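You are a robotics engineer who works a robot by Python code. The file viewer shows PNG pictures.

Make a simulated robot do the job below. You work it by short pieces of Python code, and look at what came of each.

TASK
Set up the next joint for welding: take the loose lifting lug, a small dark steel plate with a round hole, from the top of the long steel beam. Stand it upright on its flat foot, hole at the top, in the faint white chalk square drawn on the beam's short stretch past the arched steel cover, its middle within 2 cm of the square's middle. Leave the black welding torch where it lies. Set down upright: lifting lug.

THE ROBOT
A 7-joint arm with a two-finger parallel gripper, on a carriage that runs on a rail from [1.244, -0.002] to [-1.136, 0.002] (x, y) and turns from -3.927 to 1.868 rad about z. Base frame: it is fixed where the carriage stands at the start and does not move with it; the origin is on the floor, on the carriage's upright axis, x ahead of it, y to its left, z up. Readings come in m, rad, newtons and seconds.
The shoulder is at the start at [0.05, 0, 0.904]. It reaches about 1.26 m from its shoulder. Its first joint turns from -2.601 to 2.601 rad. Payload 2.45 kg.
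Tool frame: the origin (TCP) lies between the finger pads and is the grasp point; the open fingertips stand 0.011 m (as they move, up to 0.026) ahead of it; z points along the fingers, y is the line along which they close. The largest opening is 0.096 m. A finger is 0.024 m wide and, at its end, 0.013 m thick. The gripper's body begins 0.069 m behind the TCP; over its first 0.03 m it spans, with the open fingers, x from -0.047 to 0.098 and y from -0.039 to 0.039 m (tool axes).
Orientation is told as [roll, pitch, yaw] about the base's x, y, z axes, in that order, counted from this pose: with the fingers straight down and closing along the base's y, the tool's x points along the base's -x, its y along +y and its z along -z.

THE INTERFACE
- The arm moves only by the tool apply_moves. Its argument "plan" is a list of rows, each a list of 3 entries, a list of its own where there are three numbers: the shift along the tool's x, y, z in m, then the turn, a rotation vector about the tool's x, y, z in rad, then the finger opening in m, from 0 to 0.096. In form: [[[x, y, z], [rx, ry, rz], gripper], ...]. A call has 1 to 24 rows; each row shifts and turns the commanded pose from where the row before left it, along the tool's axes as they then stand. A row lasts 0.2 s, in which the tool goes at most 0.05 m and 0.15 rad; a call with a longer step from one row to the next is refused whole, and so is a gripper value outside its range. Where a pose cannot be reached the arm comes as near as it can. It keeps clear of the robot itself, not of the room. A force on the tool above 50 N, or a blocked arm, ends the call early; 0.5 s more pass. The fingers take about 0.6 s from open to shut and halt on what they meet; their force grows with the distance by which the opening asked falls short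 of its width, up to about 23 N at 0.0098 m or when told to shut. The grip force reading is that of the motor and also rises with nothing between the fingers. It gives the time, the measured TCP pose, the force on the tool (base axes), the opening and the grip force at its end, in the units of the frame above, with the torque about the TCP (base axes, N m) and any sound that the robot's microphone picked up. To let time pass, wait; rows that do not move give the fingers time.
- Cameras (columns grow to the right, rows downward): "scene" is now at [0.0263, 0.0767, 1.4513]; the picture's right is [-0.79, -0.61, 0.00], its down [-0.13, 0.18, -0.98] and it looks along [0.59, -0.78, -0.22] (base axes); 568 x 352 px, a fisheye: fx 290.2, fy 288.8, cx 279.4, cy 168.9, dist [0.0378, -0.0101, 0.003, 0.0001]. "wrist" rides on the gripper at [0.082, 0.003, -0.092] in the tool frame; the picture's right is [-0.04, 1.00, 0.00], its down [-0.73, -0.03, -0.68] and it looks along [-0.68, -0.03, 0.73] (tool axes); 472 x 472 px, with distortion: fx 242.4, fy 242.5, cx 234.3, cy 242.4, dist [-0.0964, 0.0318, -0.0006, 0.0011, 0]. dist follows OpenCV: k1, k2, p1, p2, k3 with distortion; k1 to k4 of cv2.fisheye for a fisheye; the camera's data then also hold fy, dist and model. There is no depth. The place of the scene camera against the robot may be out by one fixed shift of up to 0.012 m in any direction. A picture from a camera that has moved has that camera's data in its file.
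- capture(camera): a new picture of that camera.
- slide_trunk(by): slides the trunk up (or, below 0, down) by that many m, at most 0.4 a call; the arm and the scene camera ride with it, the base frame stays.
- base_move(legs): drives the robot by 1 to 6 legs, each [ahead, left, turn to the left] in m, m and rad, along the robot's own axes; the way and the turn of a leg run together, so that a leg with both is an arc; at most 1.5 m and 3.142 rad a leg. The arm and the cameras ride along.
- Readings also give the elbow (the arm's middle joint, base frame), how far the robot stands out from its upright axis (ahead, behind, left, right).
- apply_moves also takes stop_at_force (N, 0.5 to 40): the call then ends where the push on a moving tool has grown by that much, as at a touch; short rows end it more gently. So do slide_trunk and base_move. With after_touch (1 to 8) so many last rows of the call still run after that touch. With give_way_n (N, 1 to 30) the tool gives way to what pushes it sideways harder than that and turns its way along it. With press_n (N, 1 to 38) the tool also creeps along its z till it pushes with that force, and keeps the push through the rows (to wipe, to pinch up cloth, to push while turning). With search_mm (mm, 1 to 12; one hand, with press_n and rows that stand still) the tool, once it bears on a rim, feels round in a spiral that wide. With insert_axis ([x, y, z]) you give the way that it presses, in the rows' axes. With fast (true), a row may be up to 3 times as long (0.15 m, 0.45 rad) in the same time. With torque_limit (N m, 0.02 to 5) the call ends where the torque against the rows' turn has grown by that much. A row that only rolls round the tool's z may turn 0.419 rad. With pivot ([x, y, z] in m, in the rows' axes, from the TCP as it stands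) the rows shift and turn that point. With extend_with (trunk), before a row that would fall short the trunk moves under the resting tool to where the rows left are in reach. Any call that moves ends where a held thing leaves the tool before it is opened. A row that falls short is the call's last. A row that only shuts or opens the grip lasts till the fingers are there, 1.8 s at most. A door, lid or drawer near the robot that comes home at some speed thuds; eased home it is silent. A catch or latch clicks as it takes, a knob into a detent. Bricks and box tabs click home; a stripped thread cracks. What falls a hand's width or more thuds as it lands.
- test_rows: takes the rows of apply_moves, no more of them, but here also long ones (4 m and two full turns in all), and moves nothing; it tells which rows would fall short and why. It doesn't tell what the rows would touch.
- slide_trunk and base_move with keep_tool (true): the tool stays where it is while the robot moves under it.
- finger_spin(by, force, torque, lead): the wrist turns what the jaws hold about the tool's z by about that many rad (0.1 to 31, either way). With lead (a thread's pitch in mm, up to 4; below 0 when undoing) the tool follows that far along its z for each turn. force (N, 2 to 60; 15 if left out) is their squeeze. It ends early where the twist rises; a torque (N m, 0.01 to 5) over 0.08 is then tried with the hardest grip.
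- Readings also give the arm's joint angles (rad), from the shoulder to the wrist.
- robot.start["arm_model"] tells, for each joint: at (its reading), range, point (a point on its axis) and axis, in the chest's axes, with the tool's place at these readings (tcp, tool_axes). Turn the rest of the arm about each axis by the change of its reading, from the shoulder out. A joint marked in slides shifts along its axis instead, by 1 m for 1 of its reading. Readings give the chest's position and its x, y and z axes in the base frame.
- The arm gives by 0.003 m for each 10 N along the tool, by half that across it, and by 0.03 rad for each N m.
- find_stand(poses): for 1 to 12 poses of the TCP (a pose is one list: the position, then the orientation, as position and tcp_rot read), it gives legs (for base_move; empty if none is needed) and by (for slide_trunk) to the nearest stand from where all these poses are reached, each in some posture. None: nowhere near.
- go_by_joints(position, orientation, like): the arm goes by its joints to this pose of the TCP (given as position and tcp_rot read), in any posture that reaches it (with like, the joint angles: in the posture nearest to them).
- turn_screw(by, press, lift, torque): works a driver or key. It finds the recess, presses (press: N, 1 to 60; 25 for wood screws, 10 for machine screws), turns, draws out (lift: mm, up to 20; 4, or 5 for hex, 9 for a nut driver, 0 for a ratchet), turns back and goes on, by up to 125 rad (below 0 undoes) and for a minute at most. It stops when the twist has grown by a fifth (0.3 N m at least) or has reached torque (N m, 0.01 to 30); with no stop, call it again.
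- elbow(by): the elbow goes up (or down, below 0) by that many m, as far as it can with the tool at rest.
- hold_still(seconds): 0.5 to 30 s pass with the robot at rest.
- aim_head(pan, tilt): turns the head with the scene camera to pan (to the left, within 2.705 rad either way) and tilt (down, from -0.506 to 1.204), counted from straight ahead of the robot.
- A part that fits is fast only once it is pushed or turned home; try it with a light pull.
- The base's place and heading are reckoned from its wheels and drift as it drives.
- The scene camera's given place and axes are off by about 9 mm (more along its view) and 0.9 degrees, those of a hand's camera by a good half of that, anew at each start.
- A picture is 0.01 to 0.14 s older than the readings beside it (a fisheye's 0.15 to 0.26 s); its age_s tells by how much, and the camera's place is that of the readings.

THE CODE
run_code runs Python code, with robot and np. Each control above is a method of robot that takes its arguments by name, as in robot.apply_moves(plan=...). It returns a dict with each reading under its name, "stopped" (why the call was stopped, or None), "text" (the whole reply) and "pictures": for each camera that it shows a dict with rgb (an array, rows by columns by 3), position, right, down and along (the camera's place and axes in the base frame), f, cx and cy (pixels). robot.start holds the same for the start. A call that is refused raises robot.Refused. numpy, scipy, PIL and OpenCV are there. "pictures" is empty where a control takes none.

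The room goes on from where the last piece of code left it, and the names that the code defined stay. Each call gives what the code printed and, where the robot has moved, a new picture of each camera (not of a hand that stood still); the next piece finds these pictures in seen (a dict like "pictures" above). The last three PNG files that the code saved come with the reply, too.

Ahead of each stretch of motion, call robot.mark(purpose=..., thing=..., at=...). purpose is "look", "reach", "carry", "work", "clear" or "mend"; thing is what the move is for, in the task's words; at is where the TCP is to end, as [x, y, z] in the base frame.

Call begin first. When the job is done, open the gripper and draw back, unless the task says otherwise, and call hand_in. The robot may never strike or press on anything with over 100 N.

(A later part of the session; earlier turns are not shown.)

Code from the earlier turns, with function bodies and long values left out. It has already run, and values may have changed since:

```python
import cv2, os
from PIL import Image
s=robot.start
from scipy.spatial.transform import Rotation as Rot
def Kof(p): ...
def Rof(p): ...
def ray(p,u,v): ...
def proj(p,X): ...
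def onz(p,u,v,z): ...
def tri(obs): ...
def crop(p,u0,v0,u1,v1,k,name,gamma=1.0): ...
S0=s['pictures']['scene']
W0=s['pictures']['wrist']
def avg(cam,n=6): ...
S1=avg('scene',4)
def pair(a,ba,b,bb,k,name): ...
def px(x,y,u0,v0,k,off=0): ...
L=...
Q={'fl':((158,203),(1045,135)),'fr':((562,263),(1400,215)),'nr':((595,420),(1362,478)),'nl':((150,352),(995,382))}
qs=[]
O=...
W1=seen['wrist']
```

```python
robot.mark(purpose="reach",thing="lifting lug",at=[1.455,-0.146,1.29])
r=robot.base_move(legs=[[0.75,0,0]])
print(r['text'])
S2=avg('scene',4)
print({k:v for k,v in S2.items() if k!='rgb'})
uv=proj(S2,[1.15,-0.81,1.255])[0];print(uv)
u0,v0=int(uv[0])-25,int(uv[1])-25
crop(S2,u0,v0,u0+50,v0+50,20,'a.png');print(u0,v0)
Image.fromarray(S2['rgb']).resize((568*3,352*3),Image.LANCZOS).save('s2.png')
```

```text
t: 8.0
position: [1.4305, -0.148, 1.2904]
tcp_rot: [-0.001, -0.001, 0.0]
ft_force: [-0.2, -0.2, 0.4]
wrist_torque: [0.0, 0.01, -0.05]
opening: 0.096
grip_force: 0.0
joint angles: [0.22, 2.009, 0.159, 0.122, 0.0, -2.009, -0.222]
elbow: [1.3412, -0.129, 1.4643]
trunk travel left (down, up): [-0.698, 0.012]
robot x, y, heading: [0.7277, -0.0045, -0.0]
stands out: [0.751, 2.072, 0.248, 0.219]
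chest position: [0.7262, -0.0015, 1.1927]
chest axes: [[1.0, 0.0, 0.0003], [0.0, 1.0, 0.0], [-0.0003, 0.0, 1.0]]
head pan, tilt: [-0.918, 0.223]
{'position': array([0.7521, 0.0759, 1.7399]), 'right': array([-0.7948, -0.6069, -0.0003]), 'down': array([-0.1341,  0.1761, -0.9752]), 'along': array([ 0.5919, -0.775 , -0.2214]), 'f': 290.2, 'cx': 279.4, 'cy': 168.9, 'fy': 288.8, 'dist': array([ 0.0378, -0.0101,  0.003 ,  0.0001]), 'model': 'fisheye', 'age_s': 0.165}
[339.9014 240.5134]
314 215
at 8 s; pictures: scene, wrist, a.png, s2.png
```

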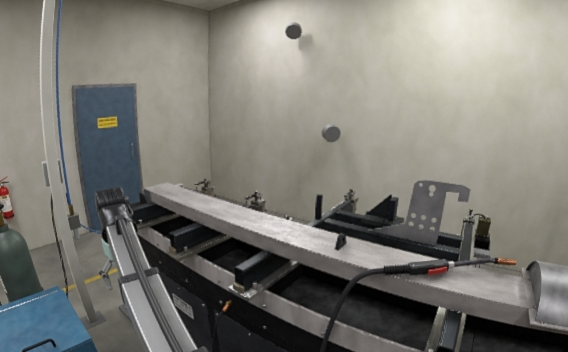

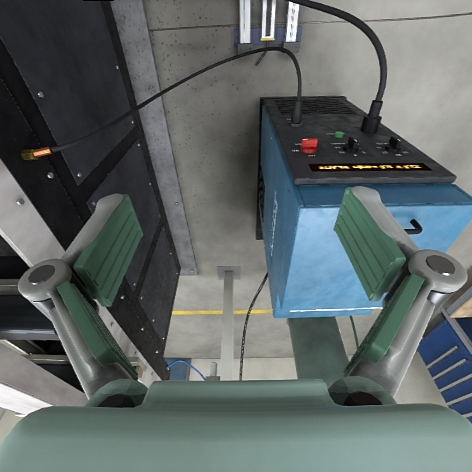

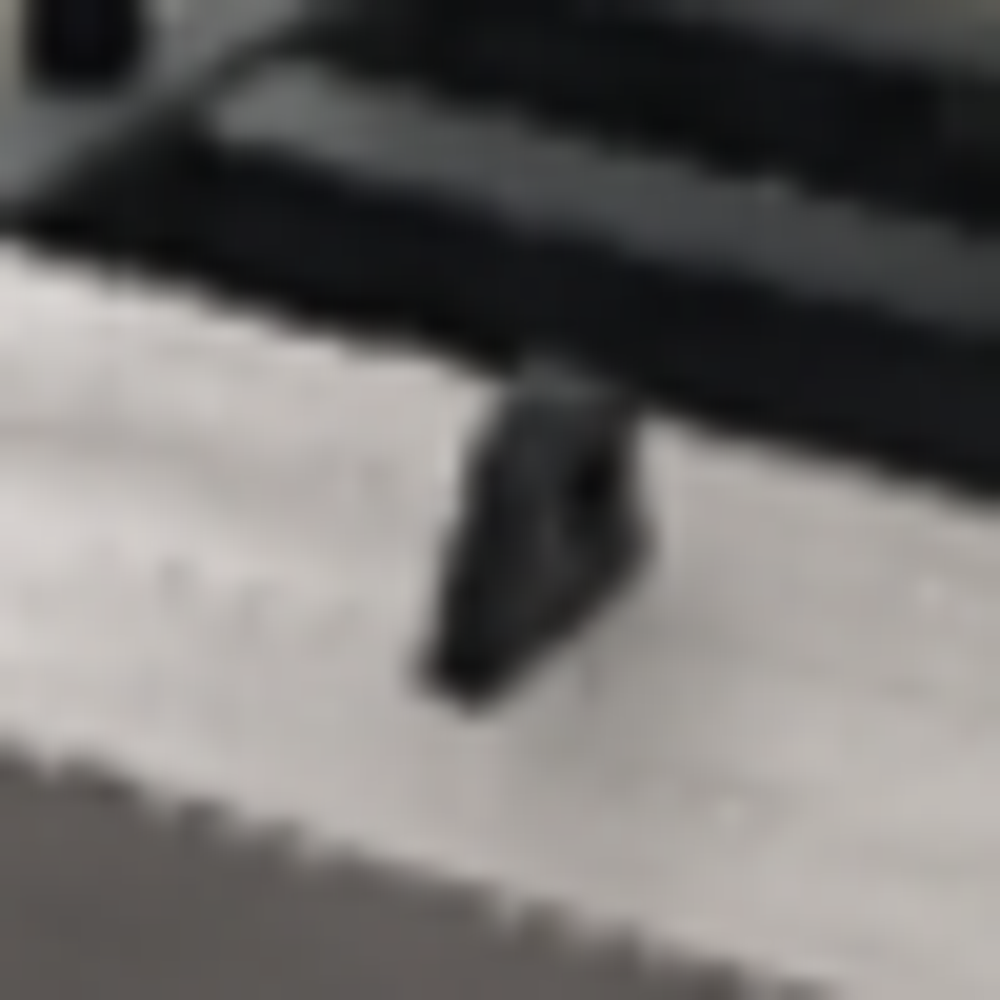

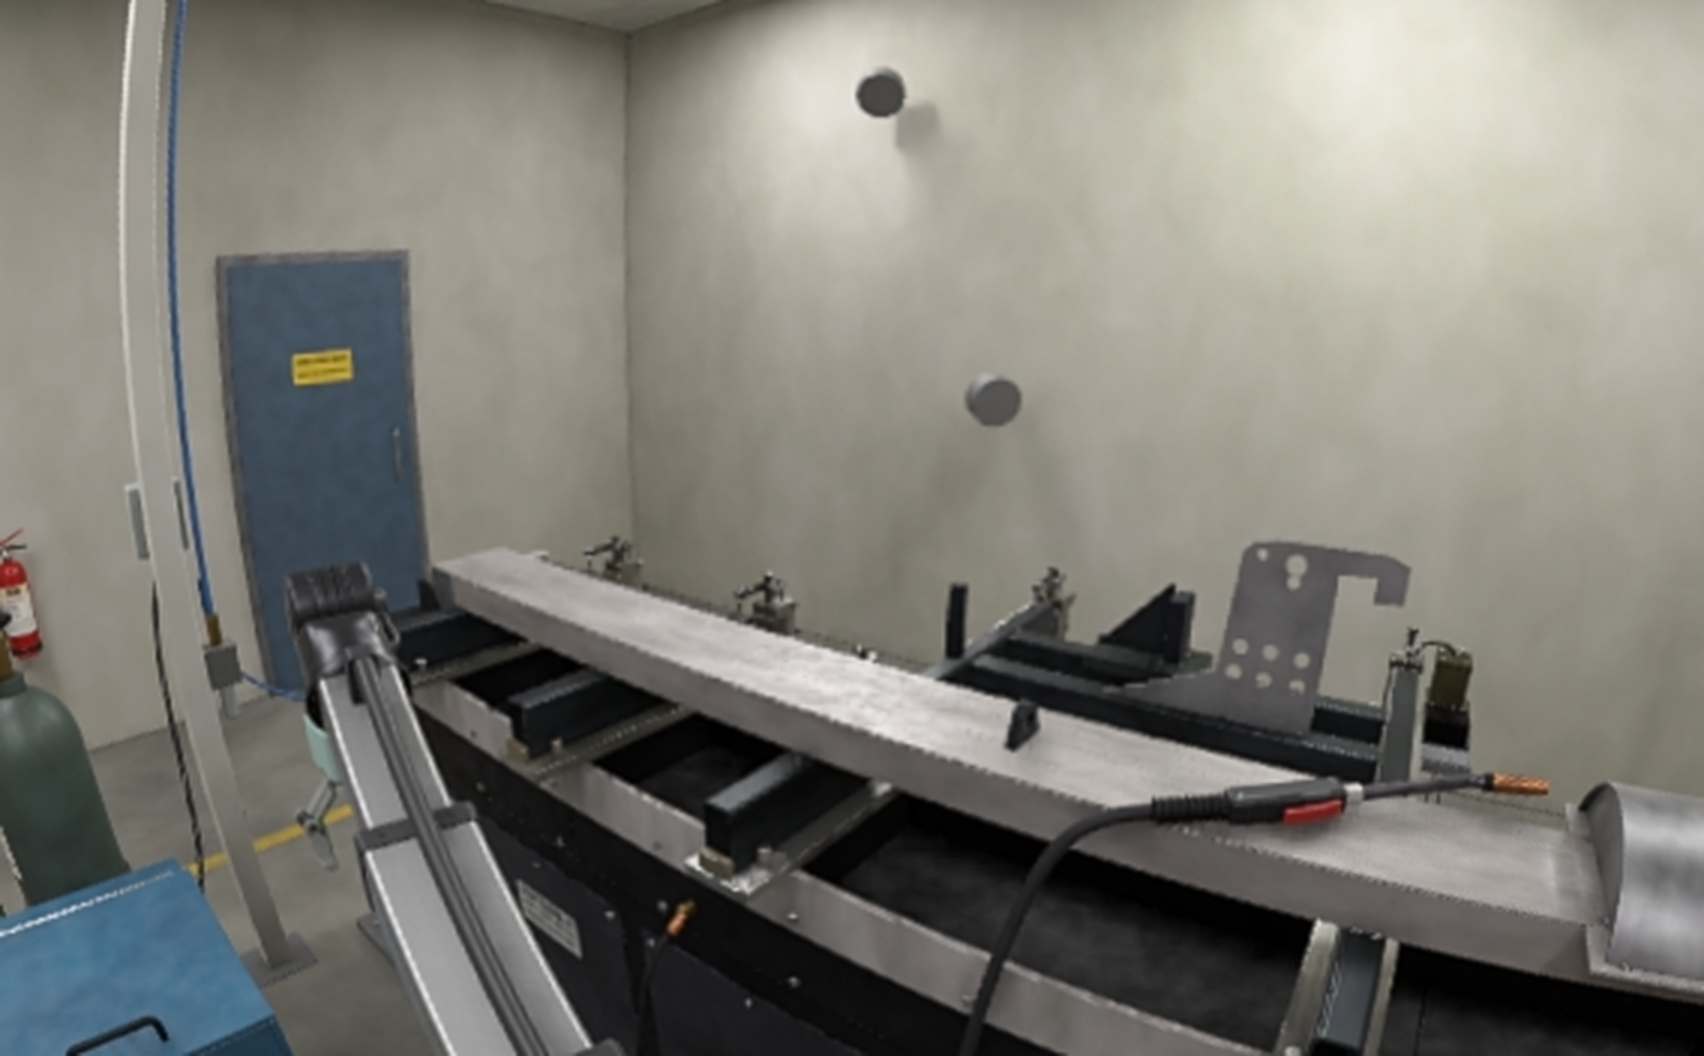

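```python
L2={'footnear':(475,718),'footfar':(655,555),'hole':(585,505),'top':(575,365)}
for k,(a,b) in L.items():
    print(k,tri([(S0,*px(*a,190,130,20)),(S1,*px(*b,190,186,20,800)),(S2,*px(*L2[k],314,215,20))]))
for p in [(475,718),(655,555),(410,685)]: print(onz(S2,*px(*p,314,215,20),1.23))
R0=np.diag([-1.,1,-1])
def Rtool(rpy): return Rot.from_euler('xyz',rpy).as_matrix()@R0
def rpy_of(R): return Rot.from_matrix(R@R0.T).as_euler('xyz')
def rows_through(p0,Ra,P,Rs,G):
    rows=[];p=np.array(p0,float);R=Ra
    for q,Rn,g in zip(P,Rs,G):
        rows.append([list(map(float,R.T@(q-p))),list(map(float,Rot.from_matrix(R.T@Rn).as_rotvec())),float(g)]);p=q;R=Rn
    return rows
from scipy.spatial.transform import Slerp
def bez(ctrl,t):
    c=[np.array(x,float) for x in ctrl]
    while len(c)>1: c=[a*(1-t)+b*t for a,b in zip(c[:-1],c[1:])]
    return c[0]
def path(ctrl,Ra,Rb,g0,g1,n,ease=0.5):
    tt=np.linspace(0,1,400);C=np.array([bez(ctrl,t) for t in tt]);sl=np.r_[0,np.cumsum(np.linalg.norm(np.diff(C,axis=0),axis=1))];sl/=sl[-1]
    u=np.arange(1,n+1)/n;u=(1-ease)*u+ease*(0.5-0.5*np.cos(np.pi*u))
    P=[bez(ctrl,np.interp(x,sl,tt)) for x in u]
    Rs=Slerp([0,1],Rot.from_matrix([Ra,Rb]))(np.clip(u,0,1)).as_matrix()
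    rows=rows_through(ctrl[0],Ra,P,Rs,g0+(g1-g0)*u)
    print('max step',max(np.linalg.norm(x[0]) for x in rows),max(np.linalg.norm(x[1]) for x in rows))
    return rows
def Rgrasp(yaw,tilt):
    R=Rot.from_euler('z',yaw).as_matrix()@R0
    return R@Rot.from_euler('y',-tilt).as_matrix()
Rg=Rgrasp(np.radians(-90),np.radians(10));print(Rg,rpy_of(Rg))
p0=np.array(r['position']);Ra=Rtool(r['tcp_rot'])
rows=path([p0,[1.40,-0.52,1.38],[1.15,-0.785,1.37]],Ra,Rg,0.096,0.07,20)
print(robot.test_rows(plan=rows)['text'])
```

```text
footnear (array([ 1.1378, -0.7672,  1.2365]), [array([ 0.0534, -0.0181]), array([-0.011 ,  0.0117]), array([-0.0188,  0.0233])])
footfar (array([ 1.1389, -0.8421,  1.2354]), [array([ 0.1275, -0.3987]), array([0.1556, 0.0959]), array([-0.3433,  0.4111])])
hole (array([ 1.1364, -0.8017,  1.2645]), [array([ 0.1192, -0.4325]), array([0.1359, 0.2591]), array([-0.3171,  0.2309])])
top (array([ 1.1444, -0.8104,  1.2881]), [array([ 0.2997, -0.4215]), array([-0.0933,  0.4034]), array([-0.2452,  0.0169])])
[ 1.1428 -0.7782  1.23  ]
[ 1.1433 -0.8556  1.23  ]
[ 1.1585 -0.7829  1.23  ]
[[-0.      1.      0.    ]
 [ 0.9848  0.     -0.1736]
 [-0.1736  0.     -0.9848]] [ 0.     -0.1745 -1.5708]
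max step 0.04594085976753415 0.10117742744321942
every row is in reach
at 8 s; pictures: scene, wrist
```

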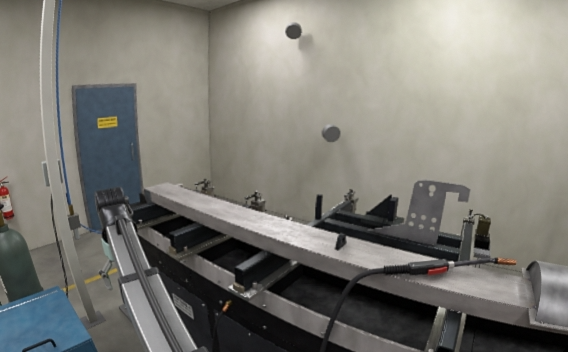

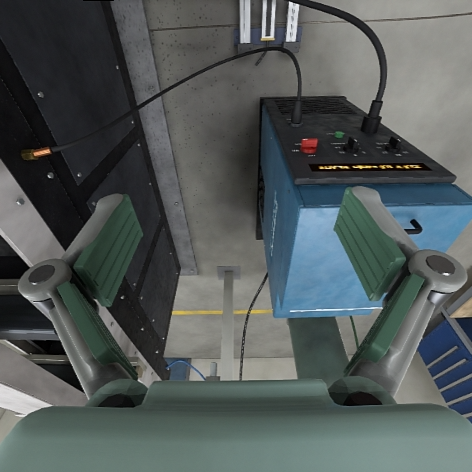

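```python
pre=np.array([1.146,-0.791,1.356])
rows=path([p0,[1.40,-0.55,1.39],pre],Ra,Rg,0.096,0.064,20)
t=robot.test_rows(plan=rows)['text'];print(t)
if 'every row' in t:
    robot.mark(purpose="reach",thing="lifting lug",at=pre.tolist())
    r=robot.apply_moves(plan=rows);print(r['text'])
    W3=avg('wrist',3);print({k:v for k,v in W3.items() if k!='rgb'})
    Image.fromarray(W3['rgb']).resize((472*3,472*3),Image.BICUBIC).save('w3.png')
```

```text
max step 0.04658537296894649 0.10117742744321942
every row is in reach
t: 12.7
position: [1.1478, -0.7919, 1.3562]
tcp_rot: [0.0, -0.169, -1.572]
ft_force: [-0.5, 0.9, 0.3]
wrist_torque: [0.01, 0.02, -0.05]
opening: 0.064
grip_force: 0.1
joint angles: [1.114, 1.993, 0.246, 0.215, -0.077, -1.838, 0.433]
elbow: [1.1063, -0.6741, 1.528]
joints allow a turn about the tool's z of: [2.443, -3.316]
trunk travel left (down, up): [-0.698, 0.012]
robot x, y, heading: [0.7281, -0.0046, -0.0]
stands out: [0.728, 2.073, 0.248, 0.824]
chest position: [0.7263, 0.0002, 1.1912]
chest axes: [[1.0, 0.0, 0.0001], [0.0, 1.0, 0.0001], [-0.0001, -0.0001, 1.0]]
head pan, tilt: [-0.918, 0.223]
{'position': array([ 1.1506, -0.6948,  1.4342]), 'right': array([ 0.999 , -0.0426,  0.0095]), 'down': array([-0.0334, -0.6068,  0.7942]), 'along': array([-0.0281, -0.7938, -0.6076]), 'f': 242.4, 'cx': 234.3, 'cy': 242.4, 'fy': 242.5, 'dist': array([-0.0964,  0.0318, -0.0006,  0.0011,  0.    ]), 'model': 'radial', 'age_s': 0.092}
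at 13 s; pictures: scene, wrist, w3.png
```

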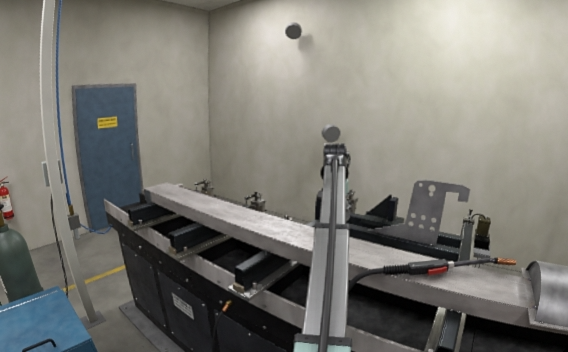

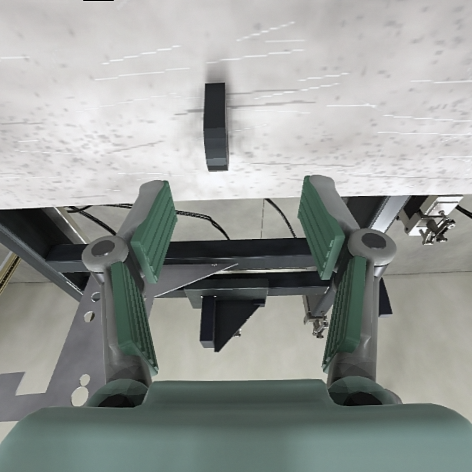

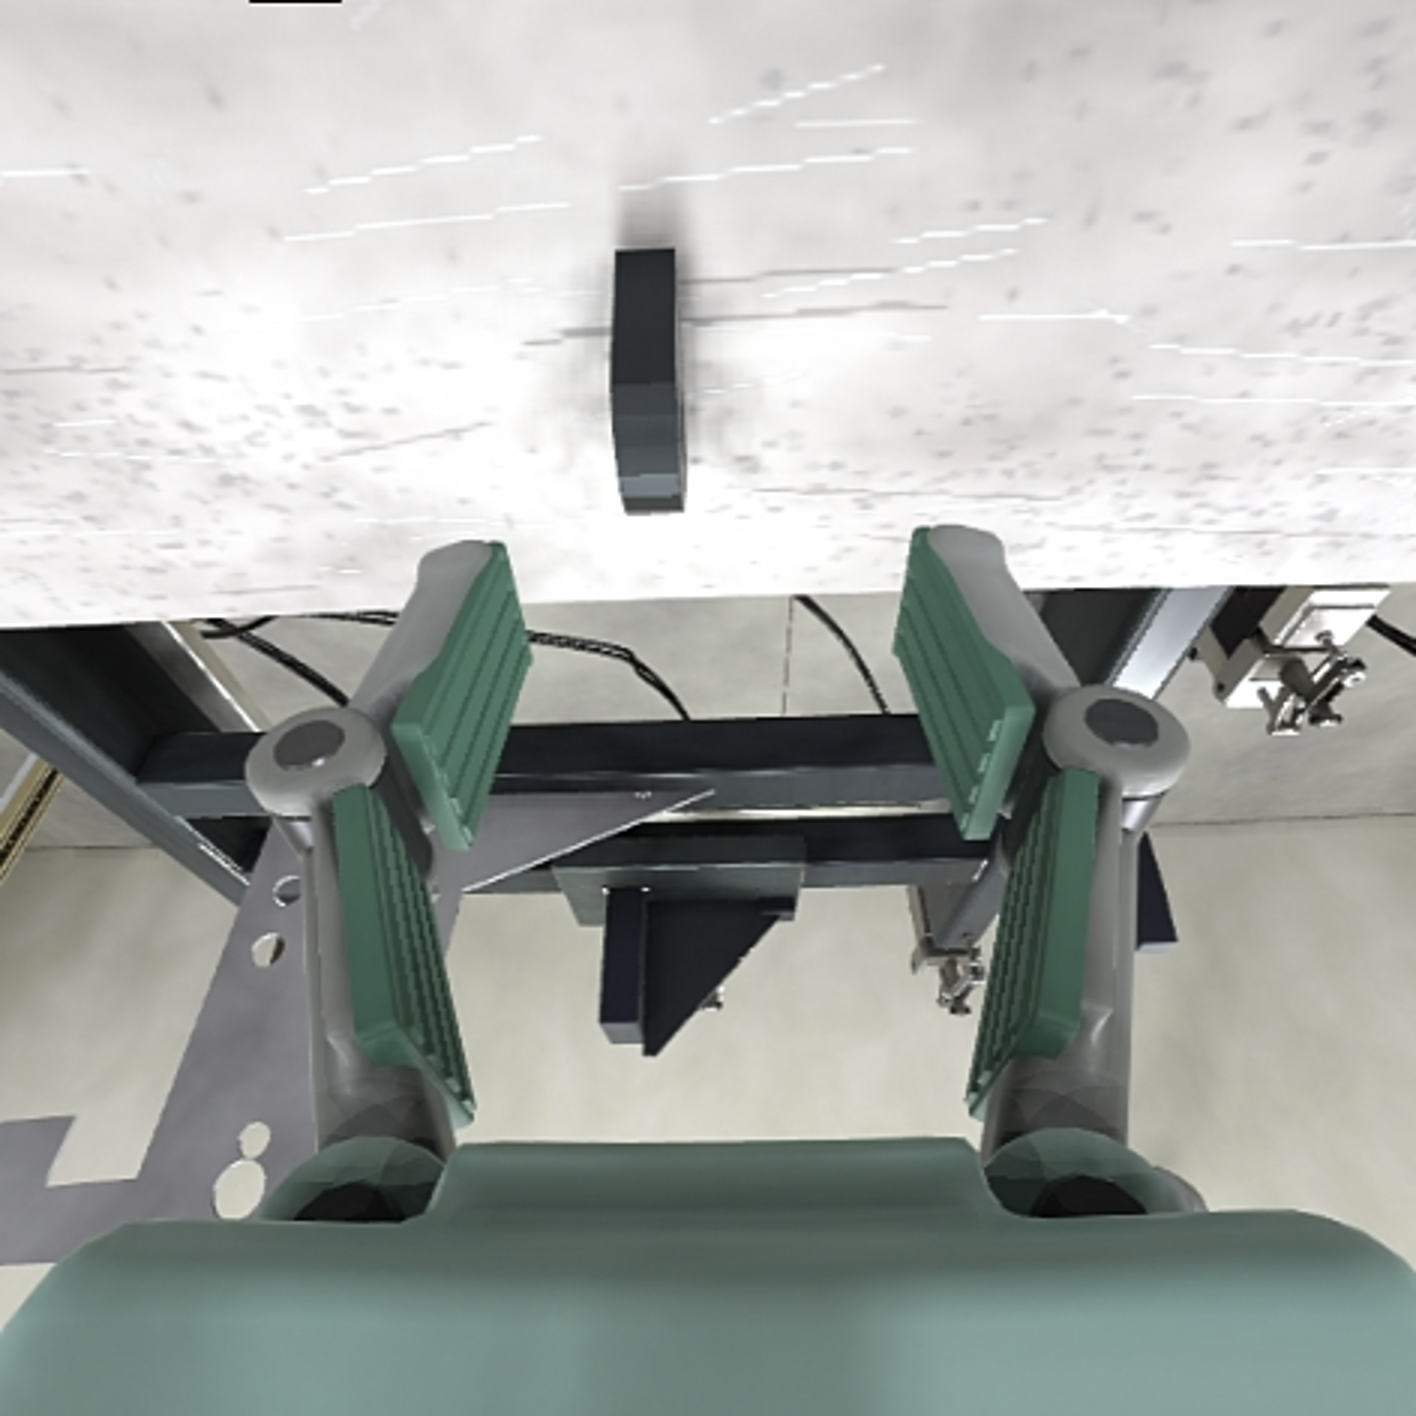

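```python
crop(W3,185,70,250,185,12,'a.png',0.55)
for z in (1.225,1.23,1.235,1.24):
    print(z,[onz(W3,*px(*p,0,0,3),z) for p in [(616,250),(674,248)]],[onz(W3,*px(*p,0,0,3),z) for p in [(0,630),(700,596),(1400,584)]])
# finger symmetry points in the tool frame
Rt=Rtool(r['tcp_rot']);pt=np.array(r['position'])
print('cam in tool',Rt.T@(W3['position']-pt))
for a,b in [((497,543),(918,528)),((533,657),(893,648)),((395,722),(1032,708)),((462,848),(972,838))]:
    da=Rt.T@ray(W3,*px(*a,0,0,3));db=Rt.T@ray(W3,*px(*b,0,0,3));c=Rt.T@(W3['position']-pt)
    # scale so the two points are 0.064 apart in y with the same x/z
    da/=np.hypot(da[0],da[2]);db/=np.hypot(db[0],db[2]);k=0.064/(db[1]-da[1]);print(c+k*da,c+k*db)
for z in (1.23,1.235): print([onz(S2,u,v,z) for u,v in [(1100/3,720/3),(900/3,667/3),(1250/3,767/3)]])
```

```text
1.225 [array([ 1.1266, -0.7626,  1.225 ]), array([ 1.1417, -0.7629,  1.225 ])] [array([ 0.8466, -0.8836,  1.225 ]), array([ 1.1428, -0.8844,  1.225 ]), array([ 1.4235, -0.8883,  1.225 ])]
1.23 [array([ 1.1272, -0.7609,  1.23  ]), array([ 1.1419, -0.7613,  1.23  ])] [array([ 0.8538, -0.8791,  1.23  ]), array([ 1.143 , -0.8799,  1.23  ]), array([ 1.4169, -0.8837,  1.23  ])]
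1.235 [array([ 1.1278, -0.7593,  1.235 ]), array([ 1.1421, -0.7597,  1.235 ])] [array([ 0.8611, -0.8746,  1.235 ]), array([ 1.1432, -0.8754,  1.235 ]), array([ 1.4104, -0.879 ,  1.235 ])]
1.24 [array([ 1.1283, -0.7577,  1.24  ]), array([ 1.1423, -0.758 ,  1.24  ])] [array([ 0.8684, -0.8701,  1.24  ]), array([ 1.1434, -0.8708,  1.24  ]), array([ 1.4039, -0.8744,  1.24  ])]
cam in tool [ 0.0826  0.0027 -0.0932]
[ 0.0301 -0.0311  0.0066] [0.0298 0.0329 0.0065]
[ 0.0054 -0.031   0.0102] [0.0048 0.033  0.0098]
[ 0.035  -0.0307 -0.0395] [ 0.0345  0.0333 -0.04  ]
[ 0.011  -0.031  -0.0369] [ 0.0107  0.033  -0.0373]
[array([ 1.0831, -0.9168,  1.23  ]), array([ 1.3955, -0.9157,  1.23  ]), array([ 0.8755, -0.8907,  1.23  ])]
[array([ 1.0799, -0.9071,  1.235 ]), array([ 1.3892, -0.906 ,  1.235 ]), array([ 0.8743, -0.8813,  1.235 ])]
at 13 s; pictures: a.png
```

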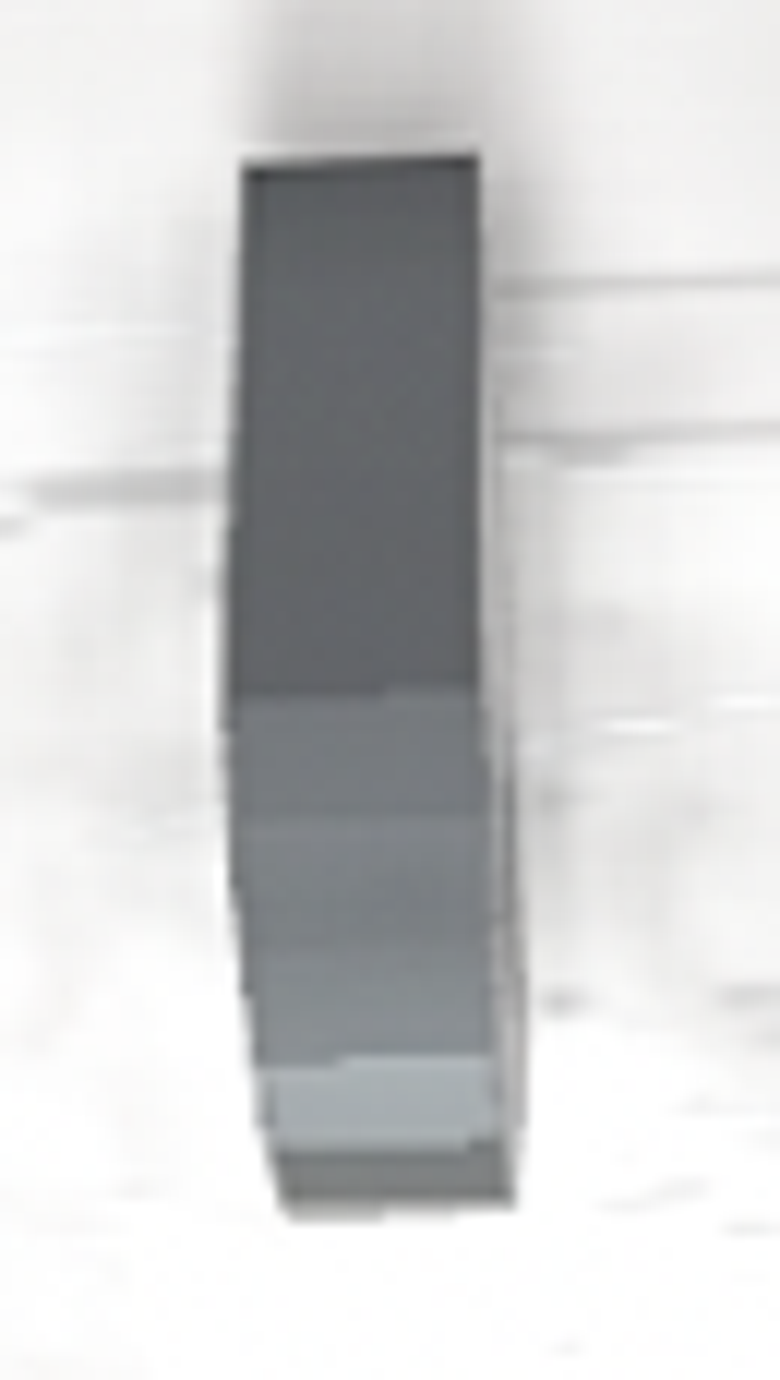

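```python
for nm,a,b in [('foot',(243,162),(479,152)),('sh1',(226,697),(481,688)),('f2',(232,822),(487,815)),('f4',(256,1068),(497,1055)),('f5',(272,1153),(505,1143)),('top',(284,1218),(515,1207))]:
    da=ray(W3,*px(*a,185,70,12));db=ray(W3,*px(*b,185,70,12))
    ka=1/-da[2];kb=1/-db[2]
    w=(db*kb-da*ka)[0]
    if nm=='foot': th=w*(W3['position'][2]-1.235)
    h=th/w
    print(nm,th,W3['position']+(da*ka+db*kb)/2*h)
def padpts(W,r,pairs,gap):
    Rt=Rtool(r['tcp_rot']);c=np.array([0.082,0.003,-0.092])
    for a,b in pairs:
        da=Rt.T@ray(W,*a);db=Rt.T@ray(W,*b)
        da/=np.hypot(da[0],da[2]);db/=np.hypot(db[0],db[2]);k=gap/(db[1]-da[1]);print(c+k*da,c+k*db)
padpts(W0,s,[((127,195),(349,187)),((143,236),(335,229)),((76,266),(406,259)),((106,306),(375,300))],0.096)
Image.fromarray(W0['rgb'][170:400]).resize((472*3,230*3),Image.BICUBIC).save('a.png')
crop(S2,270,200,420,290,10,'b.png')
```

```text
foot 0.014620531773848793 [ 1.135  -0.7595  1.235 ]
sh1 0.014620531773848793 [ 1.1347 -0.7755  1.2724]
f2 0.014620531773848793 [ 1.1347 -0.7804  1.2777]
f4 0.014620531773848793 [ 1.1344 -0.7949  1.2801]
f5 0.014620531773848793 [ 1.1344 -0.802   1.2787]
top 0.014620531773848793 [ 1.1348 -0.8056  1.2805]
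[ 0.0288 -0.046  -0.0018] [ 0.0289  0.05   -0.0017]
[ 0.0044 -0.0461 -0.0012] [ 0.0049  0.0499 -0.0008]
[ 0.032  -0.0459 -0.0461] [ 0.0316  0.0501 -0.0465]
[ 0.0094 -0.0463 -0.0453] [ 0.0094  0.0497 -0.0453]
at 13 s; pictures: a.png, b.png
```

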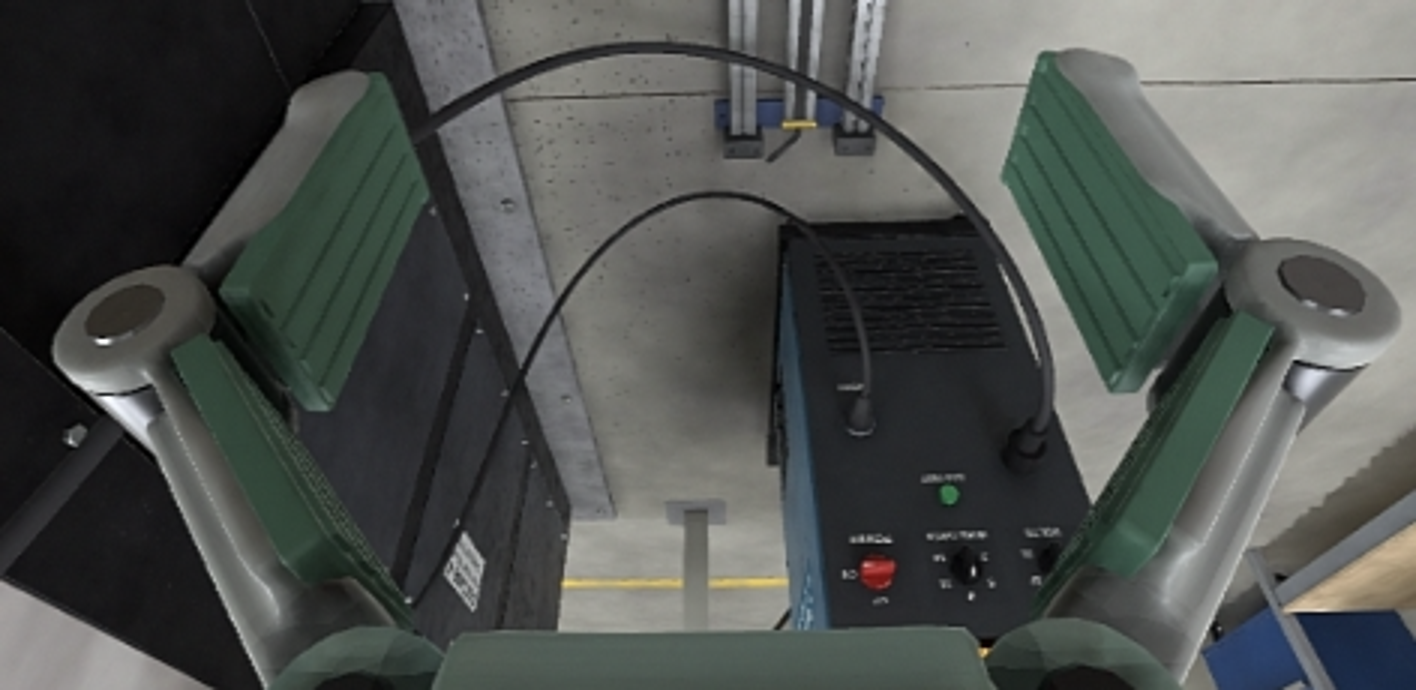

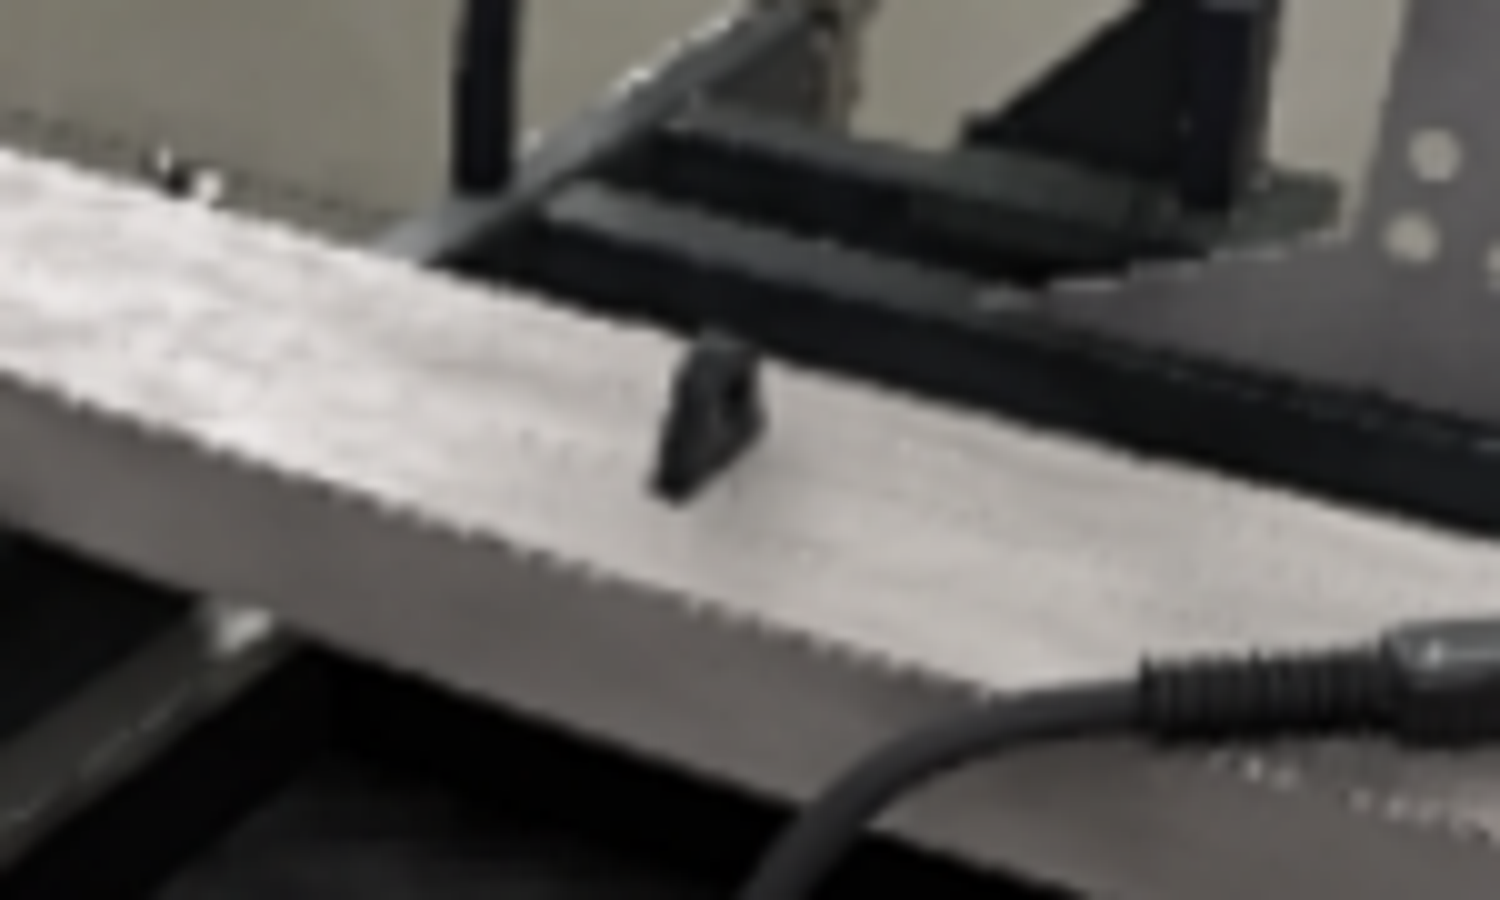

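```python
r3=r
cmdp=pre.copy();cmdR=Rg.copy()
mid=np.array([1.133,-0.801,1.312])
rows=path([cmdp,[1.134,-0.794,1.342],mid],cmdR,Rg,0.064,0.06,3)
robot.mark(purpose="reach",thing="lifting lug",at=[1.133,-0.808,1.27])
r=robot.apply_moves(plan=rows);print(r['text']);cmdp=mid.copy()
W4=avg('wrist',3);r4=r;print({k:v for k,v in W4.items() if k!='rgb'})
Image.fromarray(W4['rgb']).resize((472*3,472*3),Image.BICUBIC).save('w4.png')
```

```text
max step 0.019861767307832547 1.1645473209615702e-16
t: 13.6
position: [1.1357, -0.8011, 1.3113]
tcp_rot: [0.0, -0.169, -1.572]
ft_force: [0.3, -0.6, -0.7]
wrist_torque: [-0.01, -0.03, -0.02]
opening: 0.06
grip_force: 0.1
joint angles: [1.131, 1.946, 0.237, 0.208, -0.073, -1.791, 0.421]
elbow: [1.0956, -0.6794, 1.4876]
joints allow a turn about the tool's z of: [2.443, -3.316]
trunk travel left (down, up): [-0.698, 0.012]
robot x, y, heading: [0.7281, -0.0045, -0.0]
stands out: [0.728, 2.073, 0.248, 0.832]
chest position: [0.7264, 0.0002, 1.1912]
chest axes: [[1.0, 0.0, 0.0], [0.0, 1.0, 0.0], [0.0, 0.0, 1.0]]
head pan, tilt: [-0.918, 0.223]
{'position': array([ 1.1389, -0.7042,  1.389 ]), 'right': array([ 0.9991, -0.0411,  0.0081]), 'down': array([-0.0314, -0.6074,  0.7938]), 'along': array([-0.0277, -0.7934, -0.6082]), 'f': 242.4, 'cx': 234.3, 'cy': 242.4, 'fy': 242.5, 'dist': array([-0.0964,  0.0318, -0.0006,  0.0011,  0.    ]), 'model': 'radial', 'age_s': 0.081}
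at 14 s; pictures: scene, wrist, w4.png
```

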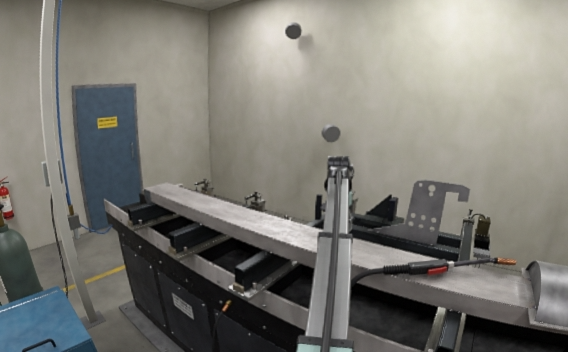

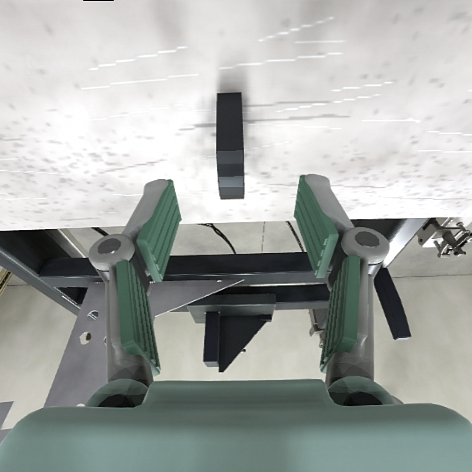

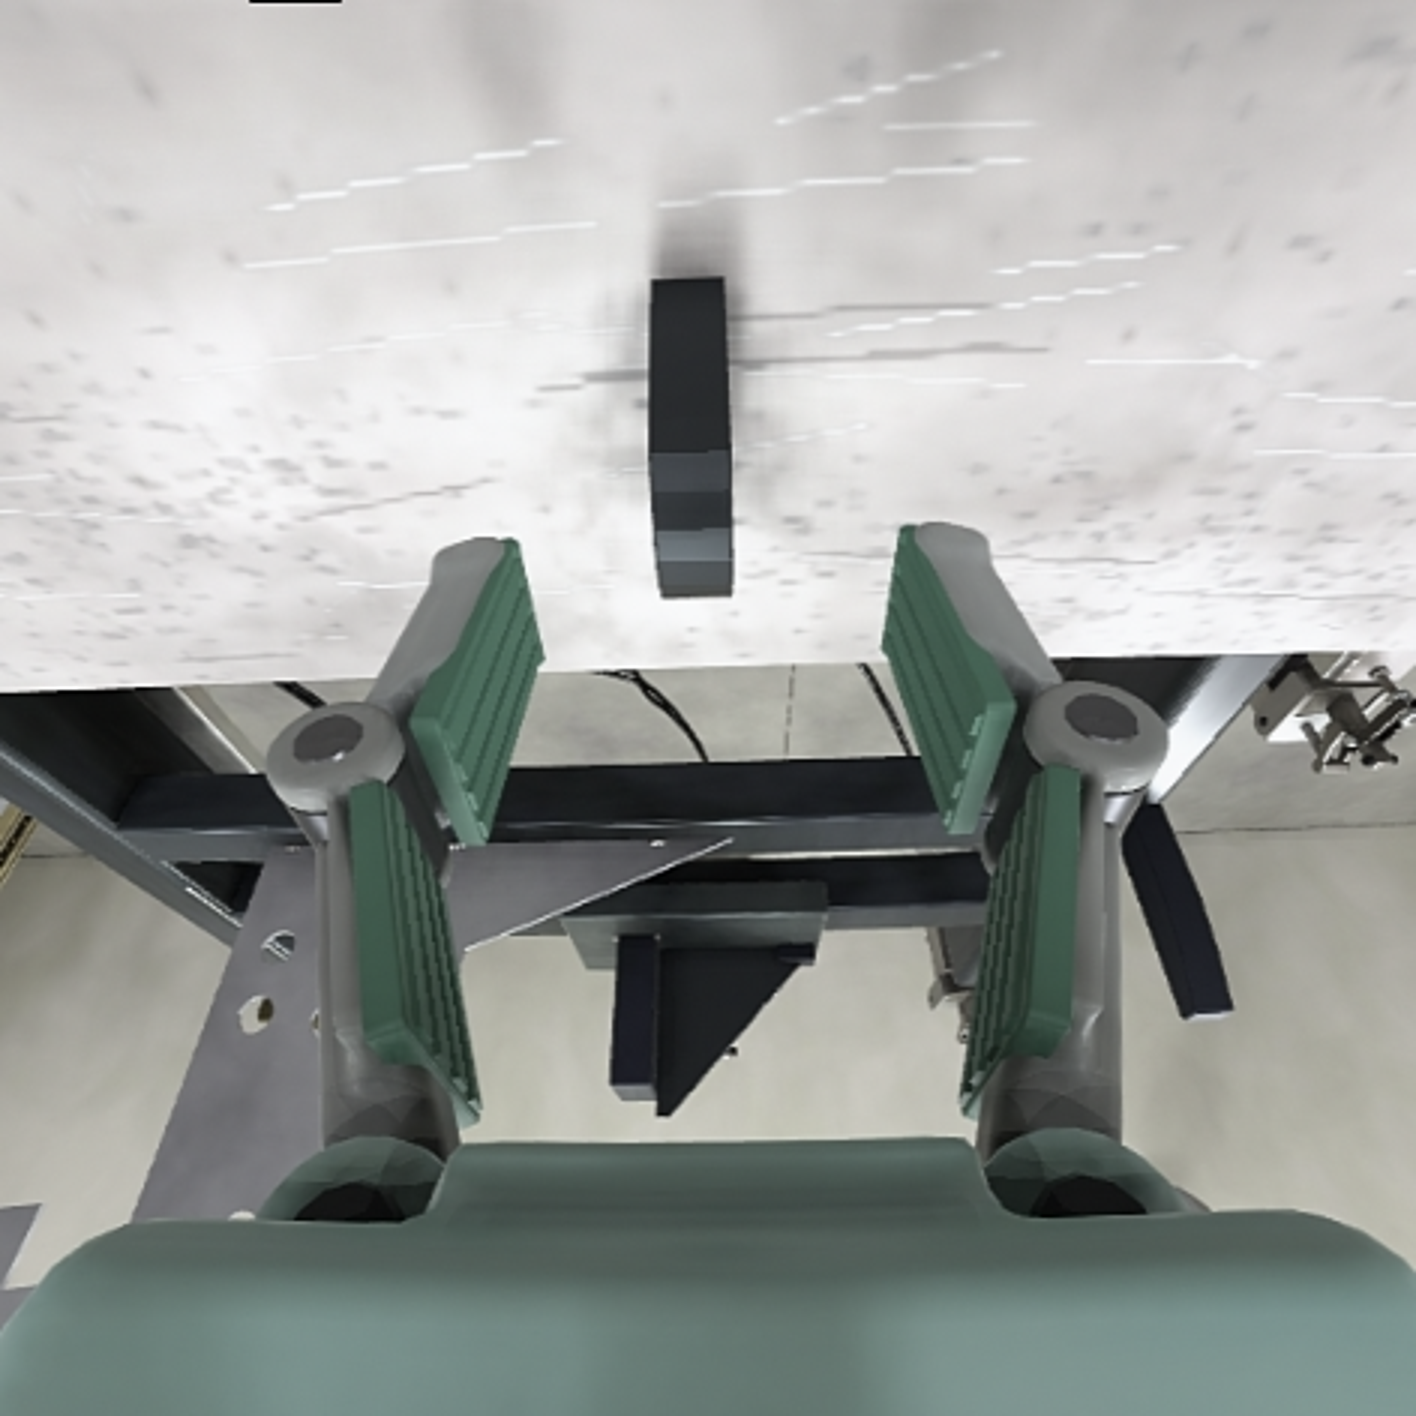

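```python
def rect(p,z,x0,x1,y0,y1,res=0.0005,off=np.zeros(3)):
    xs=np.arange(x0,x1,res);ys=np.arange(y1,y0,-res)
    X,Y=np.meshgrid(xs,ys);P=np.stack([X.ravel(),Y.ravel(),np.full(X.size,z)],1)
    q=dict(p);q['position']=p['position']+off
    uv=proj(q,P).reshape(len(ys),len(xs),2).astype(np.float32)
    return cv2.remap(p['rgb'],uv[...,0],uv[...,1],cv2.INTER_CUBIC)
def hp(im):
    g=im.astype(np.float32).mean(2);return cv2.GaussianBlur(g,(0,0),1)-cv2.GaussianBlur(g,(0,0),6)
for z in np.arange(1.21,1.256,0.005):
    out=[]
    for (x0,x1) in ((1.02,1.11),(1.16,1.25)):
        a=hp(rect(W3,z,x0,x1,-0.81,-0.72));b=hp(rect(W4,z,x0,x1,-0.81,-0.72))
        m=cv2.matchTemplate(a,b[20:-20,20:-20],cv2.TM_CCOEFF_NORMED);i=np.unravel_index(m.argmax(),m.shape)
        out.append((round(float(m[20,20]),2),round(float(m.max()),2),int(i[1]-20),int(i[0]-20)))
    print(round(z,3),out)
for a,b in [((616,250),(652,280)),((674,248),(724,277)),((611,384),(650,453)),((676,382),(728,450)),((883,67),(1000,53)),((540,138),(560,142)),((287,239),(246,266)),((1115,317),(1233,358))]:
    print(tri([(W3,*px(*a,0,0,3)),(W4,*px(*b,0,0,3))]))
print([onz(S2,*px(*p,270,200,10),1.23) for p in [(400,262),(640,325),(1000,420),(300,462),(700,605)]])
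```

```text
1.21 [(0.17, 0.91, 0, -3), (0.25, 0.94, -3, -2)]
1.215 [(0.32, 0.93, -1, -2), (0.45, 0.97, -2, -2)]
1.22 [(0.46, 0.96, -1, -2), (0.63, 0.94, 0, -2)]
1.225 [(0.59, 0.92, -1, -2), (0.77, 0.96, 1, -1)]
1.23 [(0.69, 0.9, -2, -1), (0.84, 0.92, 3, -1)]
1.235 [(0.66, 0.82, -3, 0), (0.8, 0.91, 4, 0)]
1.24 [(0.5, 0.74, -4, 1), (0.68, 0.86, 6, 0)]
1.245 [(0.25, 0.71, -4, 3), (0.51, 0.83, 8, 1)]
1.25 [(0.0, 0.71, -5, 4), (0.31, 0.74, 9, 1)]
1.255 [(-0.09, 0.6, -6, 5), (0.14, 0.66, 11, 2)]
(array([ 1.1278, -0.7589,  1.2369]), [array([-0.2062,  0.3238]), array([ 0.2618, -0.3761])])
(array([ 1.1418, -0.7612,  1.2308]), [array([-0.1429,  0.3162]), array([ 0.1754, -0.3626])])
(array([ 1.1272, -0.7755,  1.272 ]), [array([-0.0154,  0.0177]), array([0.0166, 0.0006])])
(array([ 1.1415, -0.7794,  1.2653]), [array([-0.3788,  0.3372]), array([ 0.4781, -0.3912])])
(array([ 1.1919, -0.7289,  1.2198]), [array([-0.0428,  0.7563]), array([ 0.0925, -0.9711])])
(array([ 1.1146, -0.7344,  1.2408]), [array([-0.0408,  0.8739]), array([ 0.0704, -1.111 ])])
(array([ 1.0399, -0.7552,  1.2214]), [array([0.4975, 0.6869]), array([-0.6063, -0.8168])])
(array([ 1.2776, -0.7946,  1.2007]), [array([-0.2083,  0.3825]), array([ 0.2203, -0.4158])])
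[array([ 1.3421, -0.9091,  1.23  ]), array([ 1.2273, -0.9112,  1.23  ]), array([ 1.0687, -0.9104,  1.23  ]), array([ 1.275 , -0.7309,  1.23  ]), array([ 1.1052, -0.721 ,  1.23  ])]
at 14 s; pictures: none, as the robot has not moved
```

```python
from scipy.optimize import least_squares
# scene camera: fit its fixed rotation error from the two pure shifts
def feats(a,b):
    sift=cv2.SIFT_create(contrastThreshold=0.02)
    ga,gb=[cv2.resize(cv2.cvtColor(x['rgb'],cv2.COLOR_RGB2GRAY),None,fx=3,fy=3,interpolation=cv2.INTER_CUBIC) for x in (a,b)]
    ka,da=sift.detectAndCompute(ga,None);kb,db=sift.detectAndCompute(gb,None)
    m=cv2.BFMatcher().knnMatch(da,db,k=2)
    o=[((np.array(ka[x.queryIdx].pt)+.5)/3-.5,(np.array(kb[x.trainIdx].pt)+.5)/3-.5) for x,y in m if x.distance<0.75*y.distance]
    return [(p,q) for p,q in o if np.linalg.norm(p-q)>4]
M=[]
for a,b in ((S0,S1),(S1,S2)):
    f=feats(a,b);t=b['position']-a['position'];t/=np.linalg.norm(t);n=0
    for p,q in f:
        d1,d2=ray(a,*p),ray(b,*q);nn=np.cross(t,d1);nn/=np.linalg.norm(nn)
        if abs(nn@d2)<0.02: M.append((t,d1,d2));n+=1
    print(len(f),n)
def res(w):
    R=Rot.from_rotvec(w).as_matrix();o=[]
    for t,d1,d2 in M:
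        nn=np.cross(t,R@d1);nn/=np.linalg.norm(nn);o.append(290*nn@(R@d2))
    return np.array(o)
sol=least_squares(res,np.zeros(3),loss='cauchy',f_scale=0.3);print(np.degrees(sol.x),np.median(abs(res(np.zeros(3)))),np.median(abs(sol.fun)))
Rc=Rot.from_rotvec(sol.x).as_matrix()
def fixS(p):
    q=dict(p)
    for k in('right','down','along'): q[k]=Rc@p[k]
    return q
for k,(a,b) in L.items():
    print(k,tri([(fixS(S0),*px(*a,190,130,20)),(fixS(S1),*px(*b,190,186,20,800)),(fixS(S2),*px(*L2[k],314,215,20))])[0])
print('square',np.mean([tri([(fixS(S0),*px(*a,465,178,20)),(fixS(S1),*px(*b,443,263,20,800))])[0] for a,b in Q.values()],0))
print('post base',tri([(fixS(S0),185/3,783/3),(fixS(S1),210/3,855/3),(fixS(S2),282/3,960/3)]))
# wrist camera corrected by the pads
dcam=np.array([-0.0157,-0.0015,0.011])
def fixW(p,r):
    q=dict(p);q['position']=p['position']+Rtool(r['tcp_rot'])@dcam;return q
for W,rr,a,b in ((W3,r3,(615.6,250.5),(674.7,248)),(W4,r4,(652,280),(724,277))):
    q=fixW(W,rr);da=ray(q,*px(*a,0,0,3));db=ray(q,*px(*b,0,0,3));da/=-da[2];db/=-db[2];h=0.016/np.linalg.norm(db-da)
    print('foot near mid',q['position']+(da+db)/2*h,h)
# where the scene camera sees the open fingertips
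Rt=Rtool(s['tcp_rot']);tips=[np.array([1.4305,-0.148,1.2904])+Rt@np.array([0,y,0.011]) for y in(-0.052,0.052)]
print(proj(S2,tips),proj(fixS(S2),tips))
crop(S2,85,230,135,300,16,'a.png')
```

```text
209 152
134 89
[-0.0051  0.285  -0.3423] 0.21804867818182316 0.17588006100892883
footnear [ 1.133  -0.7754  1.2306]
footfar [ 1.1334 -0.8505  1.2295]
hole [ 1.1315 -0.8101  1.2587]
top [ 1.1396 -0.8189  1.2823]
square [-0.0363 -0.8236  1.2252]
post base (array([ 2.9973, -0.2527,  0.0171]), [array([ 0.874 , -0.1561]), array([ 0.0877, -0.4981]), array([-1.059 ,  0.8582])])
foot near mid [ 1.132  -0.7829  1.2084] 0.2176004438073262
foot near mid [ 1.1325 -0.7845  1.2066] 0.17416218426120028
[[145.5103 279.8608]
 [112.7358 293.9949]] [[143.382  278.8442]
 [110.6012 292.9774]]
at 14 s; pictures: a.png
```

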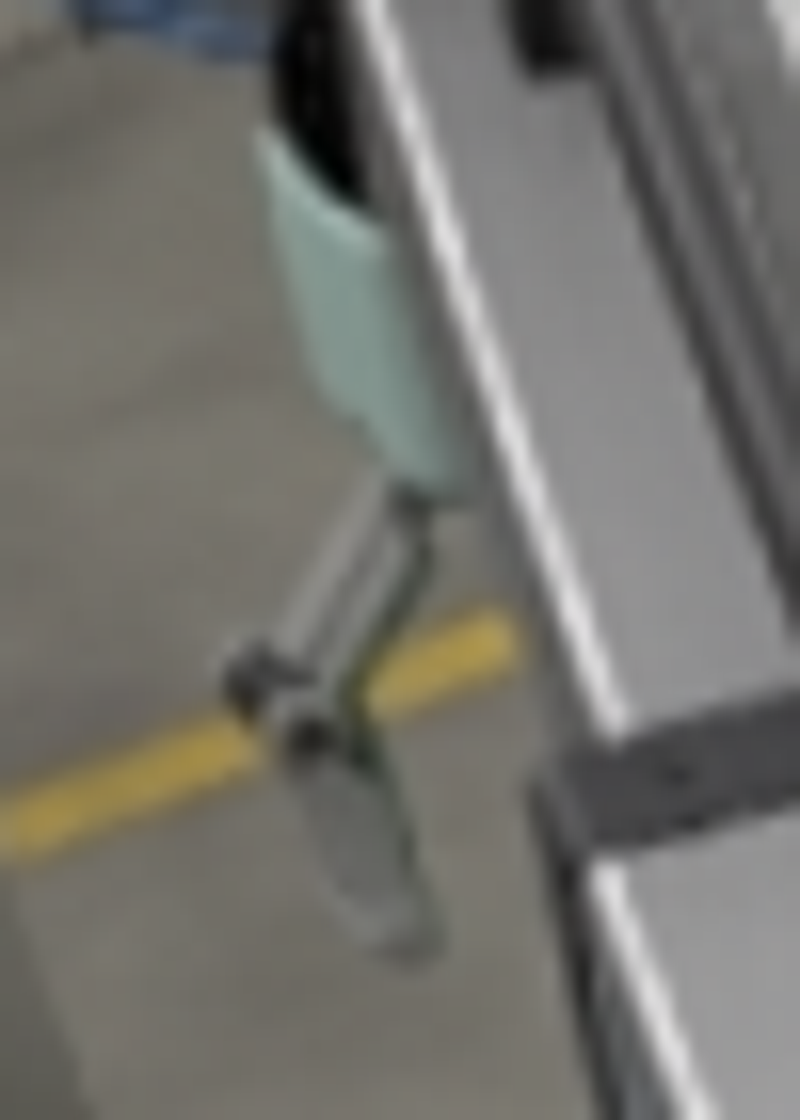

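```python
gp=np.array([1.130,-0.816,1.247])
rows=path([cmdp,[1.130,-0.809,1.285],gp],Rg,Rg,0.06,0.046,5)
robot.mark(purpose="reach",thing="lifting lug",at=[1.132,-0.816,1.247])
r=robot.apply_moves(plan=rows,stop_at_force=8);print(r['text']);cmdp=gp.copy()
W5=avg('wrist',3);r5=r
Image.fromarray(W5['rgb']).resize((472*3,472*3),Image.BICUBIC).save('w5.png')
```

```text
max step 0.017009480732098785 1.1645473209615702e-16
t: 16.9
position: [1.1314, -0.8155, 1.2455]
tcp_rot: [0.0, -0.169, -1.572]
ft_force: [0.2, 0.2, -0.9]
wrist_torque: [0.02, 0.02, 0.04]
opening: 0.0459
grip_force: 0.1
joint angles: [1.143, 1.873, 0.232, 0.202, -0.07, -1.717, 0.414]
elbow: [1.0904, -0.6906, 1.43]
joints allow a turn about the tool's z of: [2.443, -3.316]
trunk travel left (down, up): [-0.698, 0.012]
robot x, y, heading: [0.7281, -0.0045, -0.0]
stands out: [0.728, 2.073, 0.248, 0.848]
chest position: [0.7264, 0.0003, 1.1912]
chest axes: [[1.0, 0.0, 0.0], [0.0, 1.0, 0.0], [0.0, 0.0, 1.0]]
head pan, tilt: [-0.918, 0.223]
at 17 s; pictures: scene, wrist, w5.png
```

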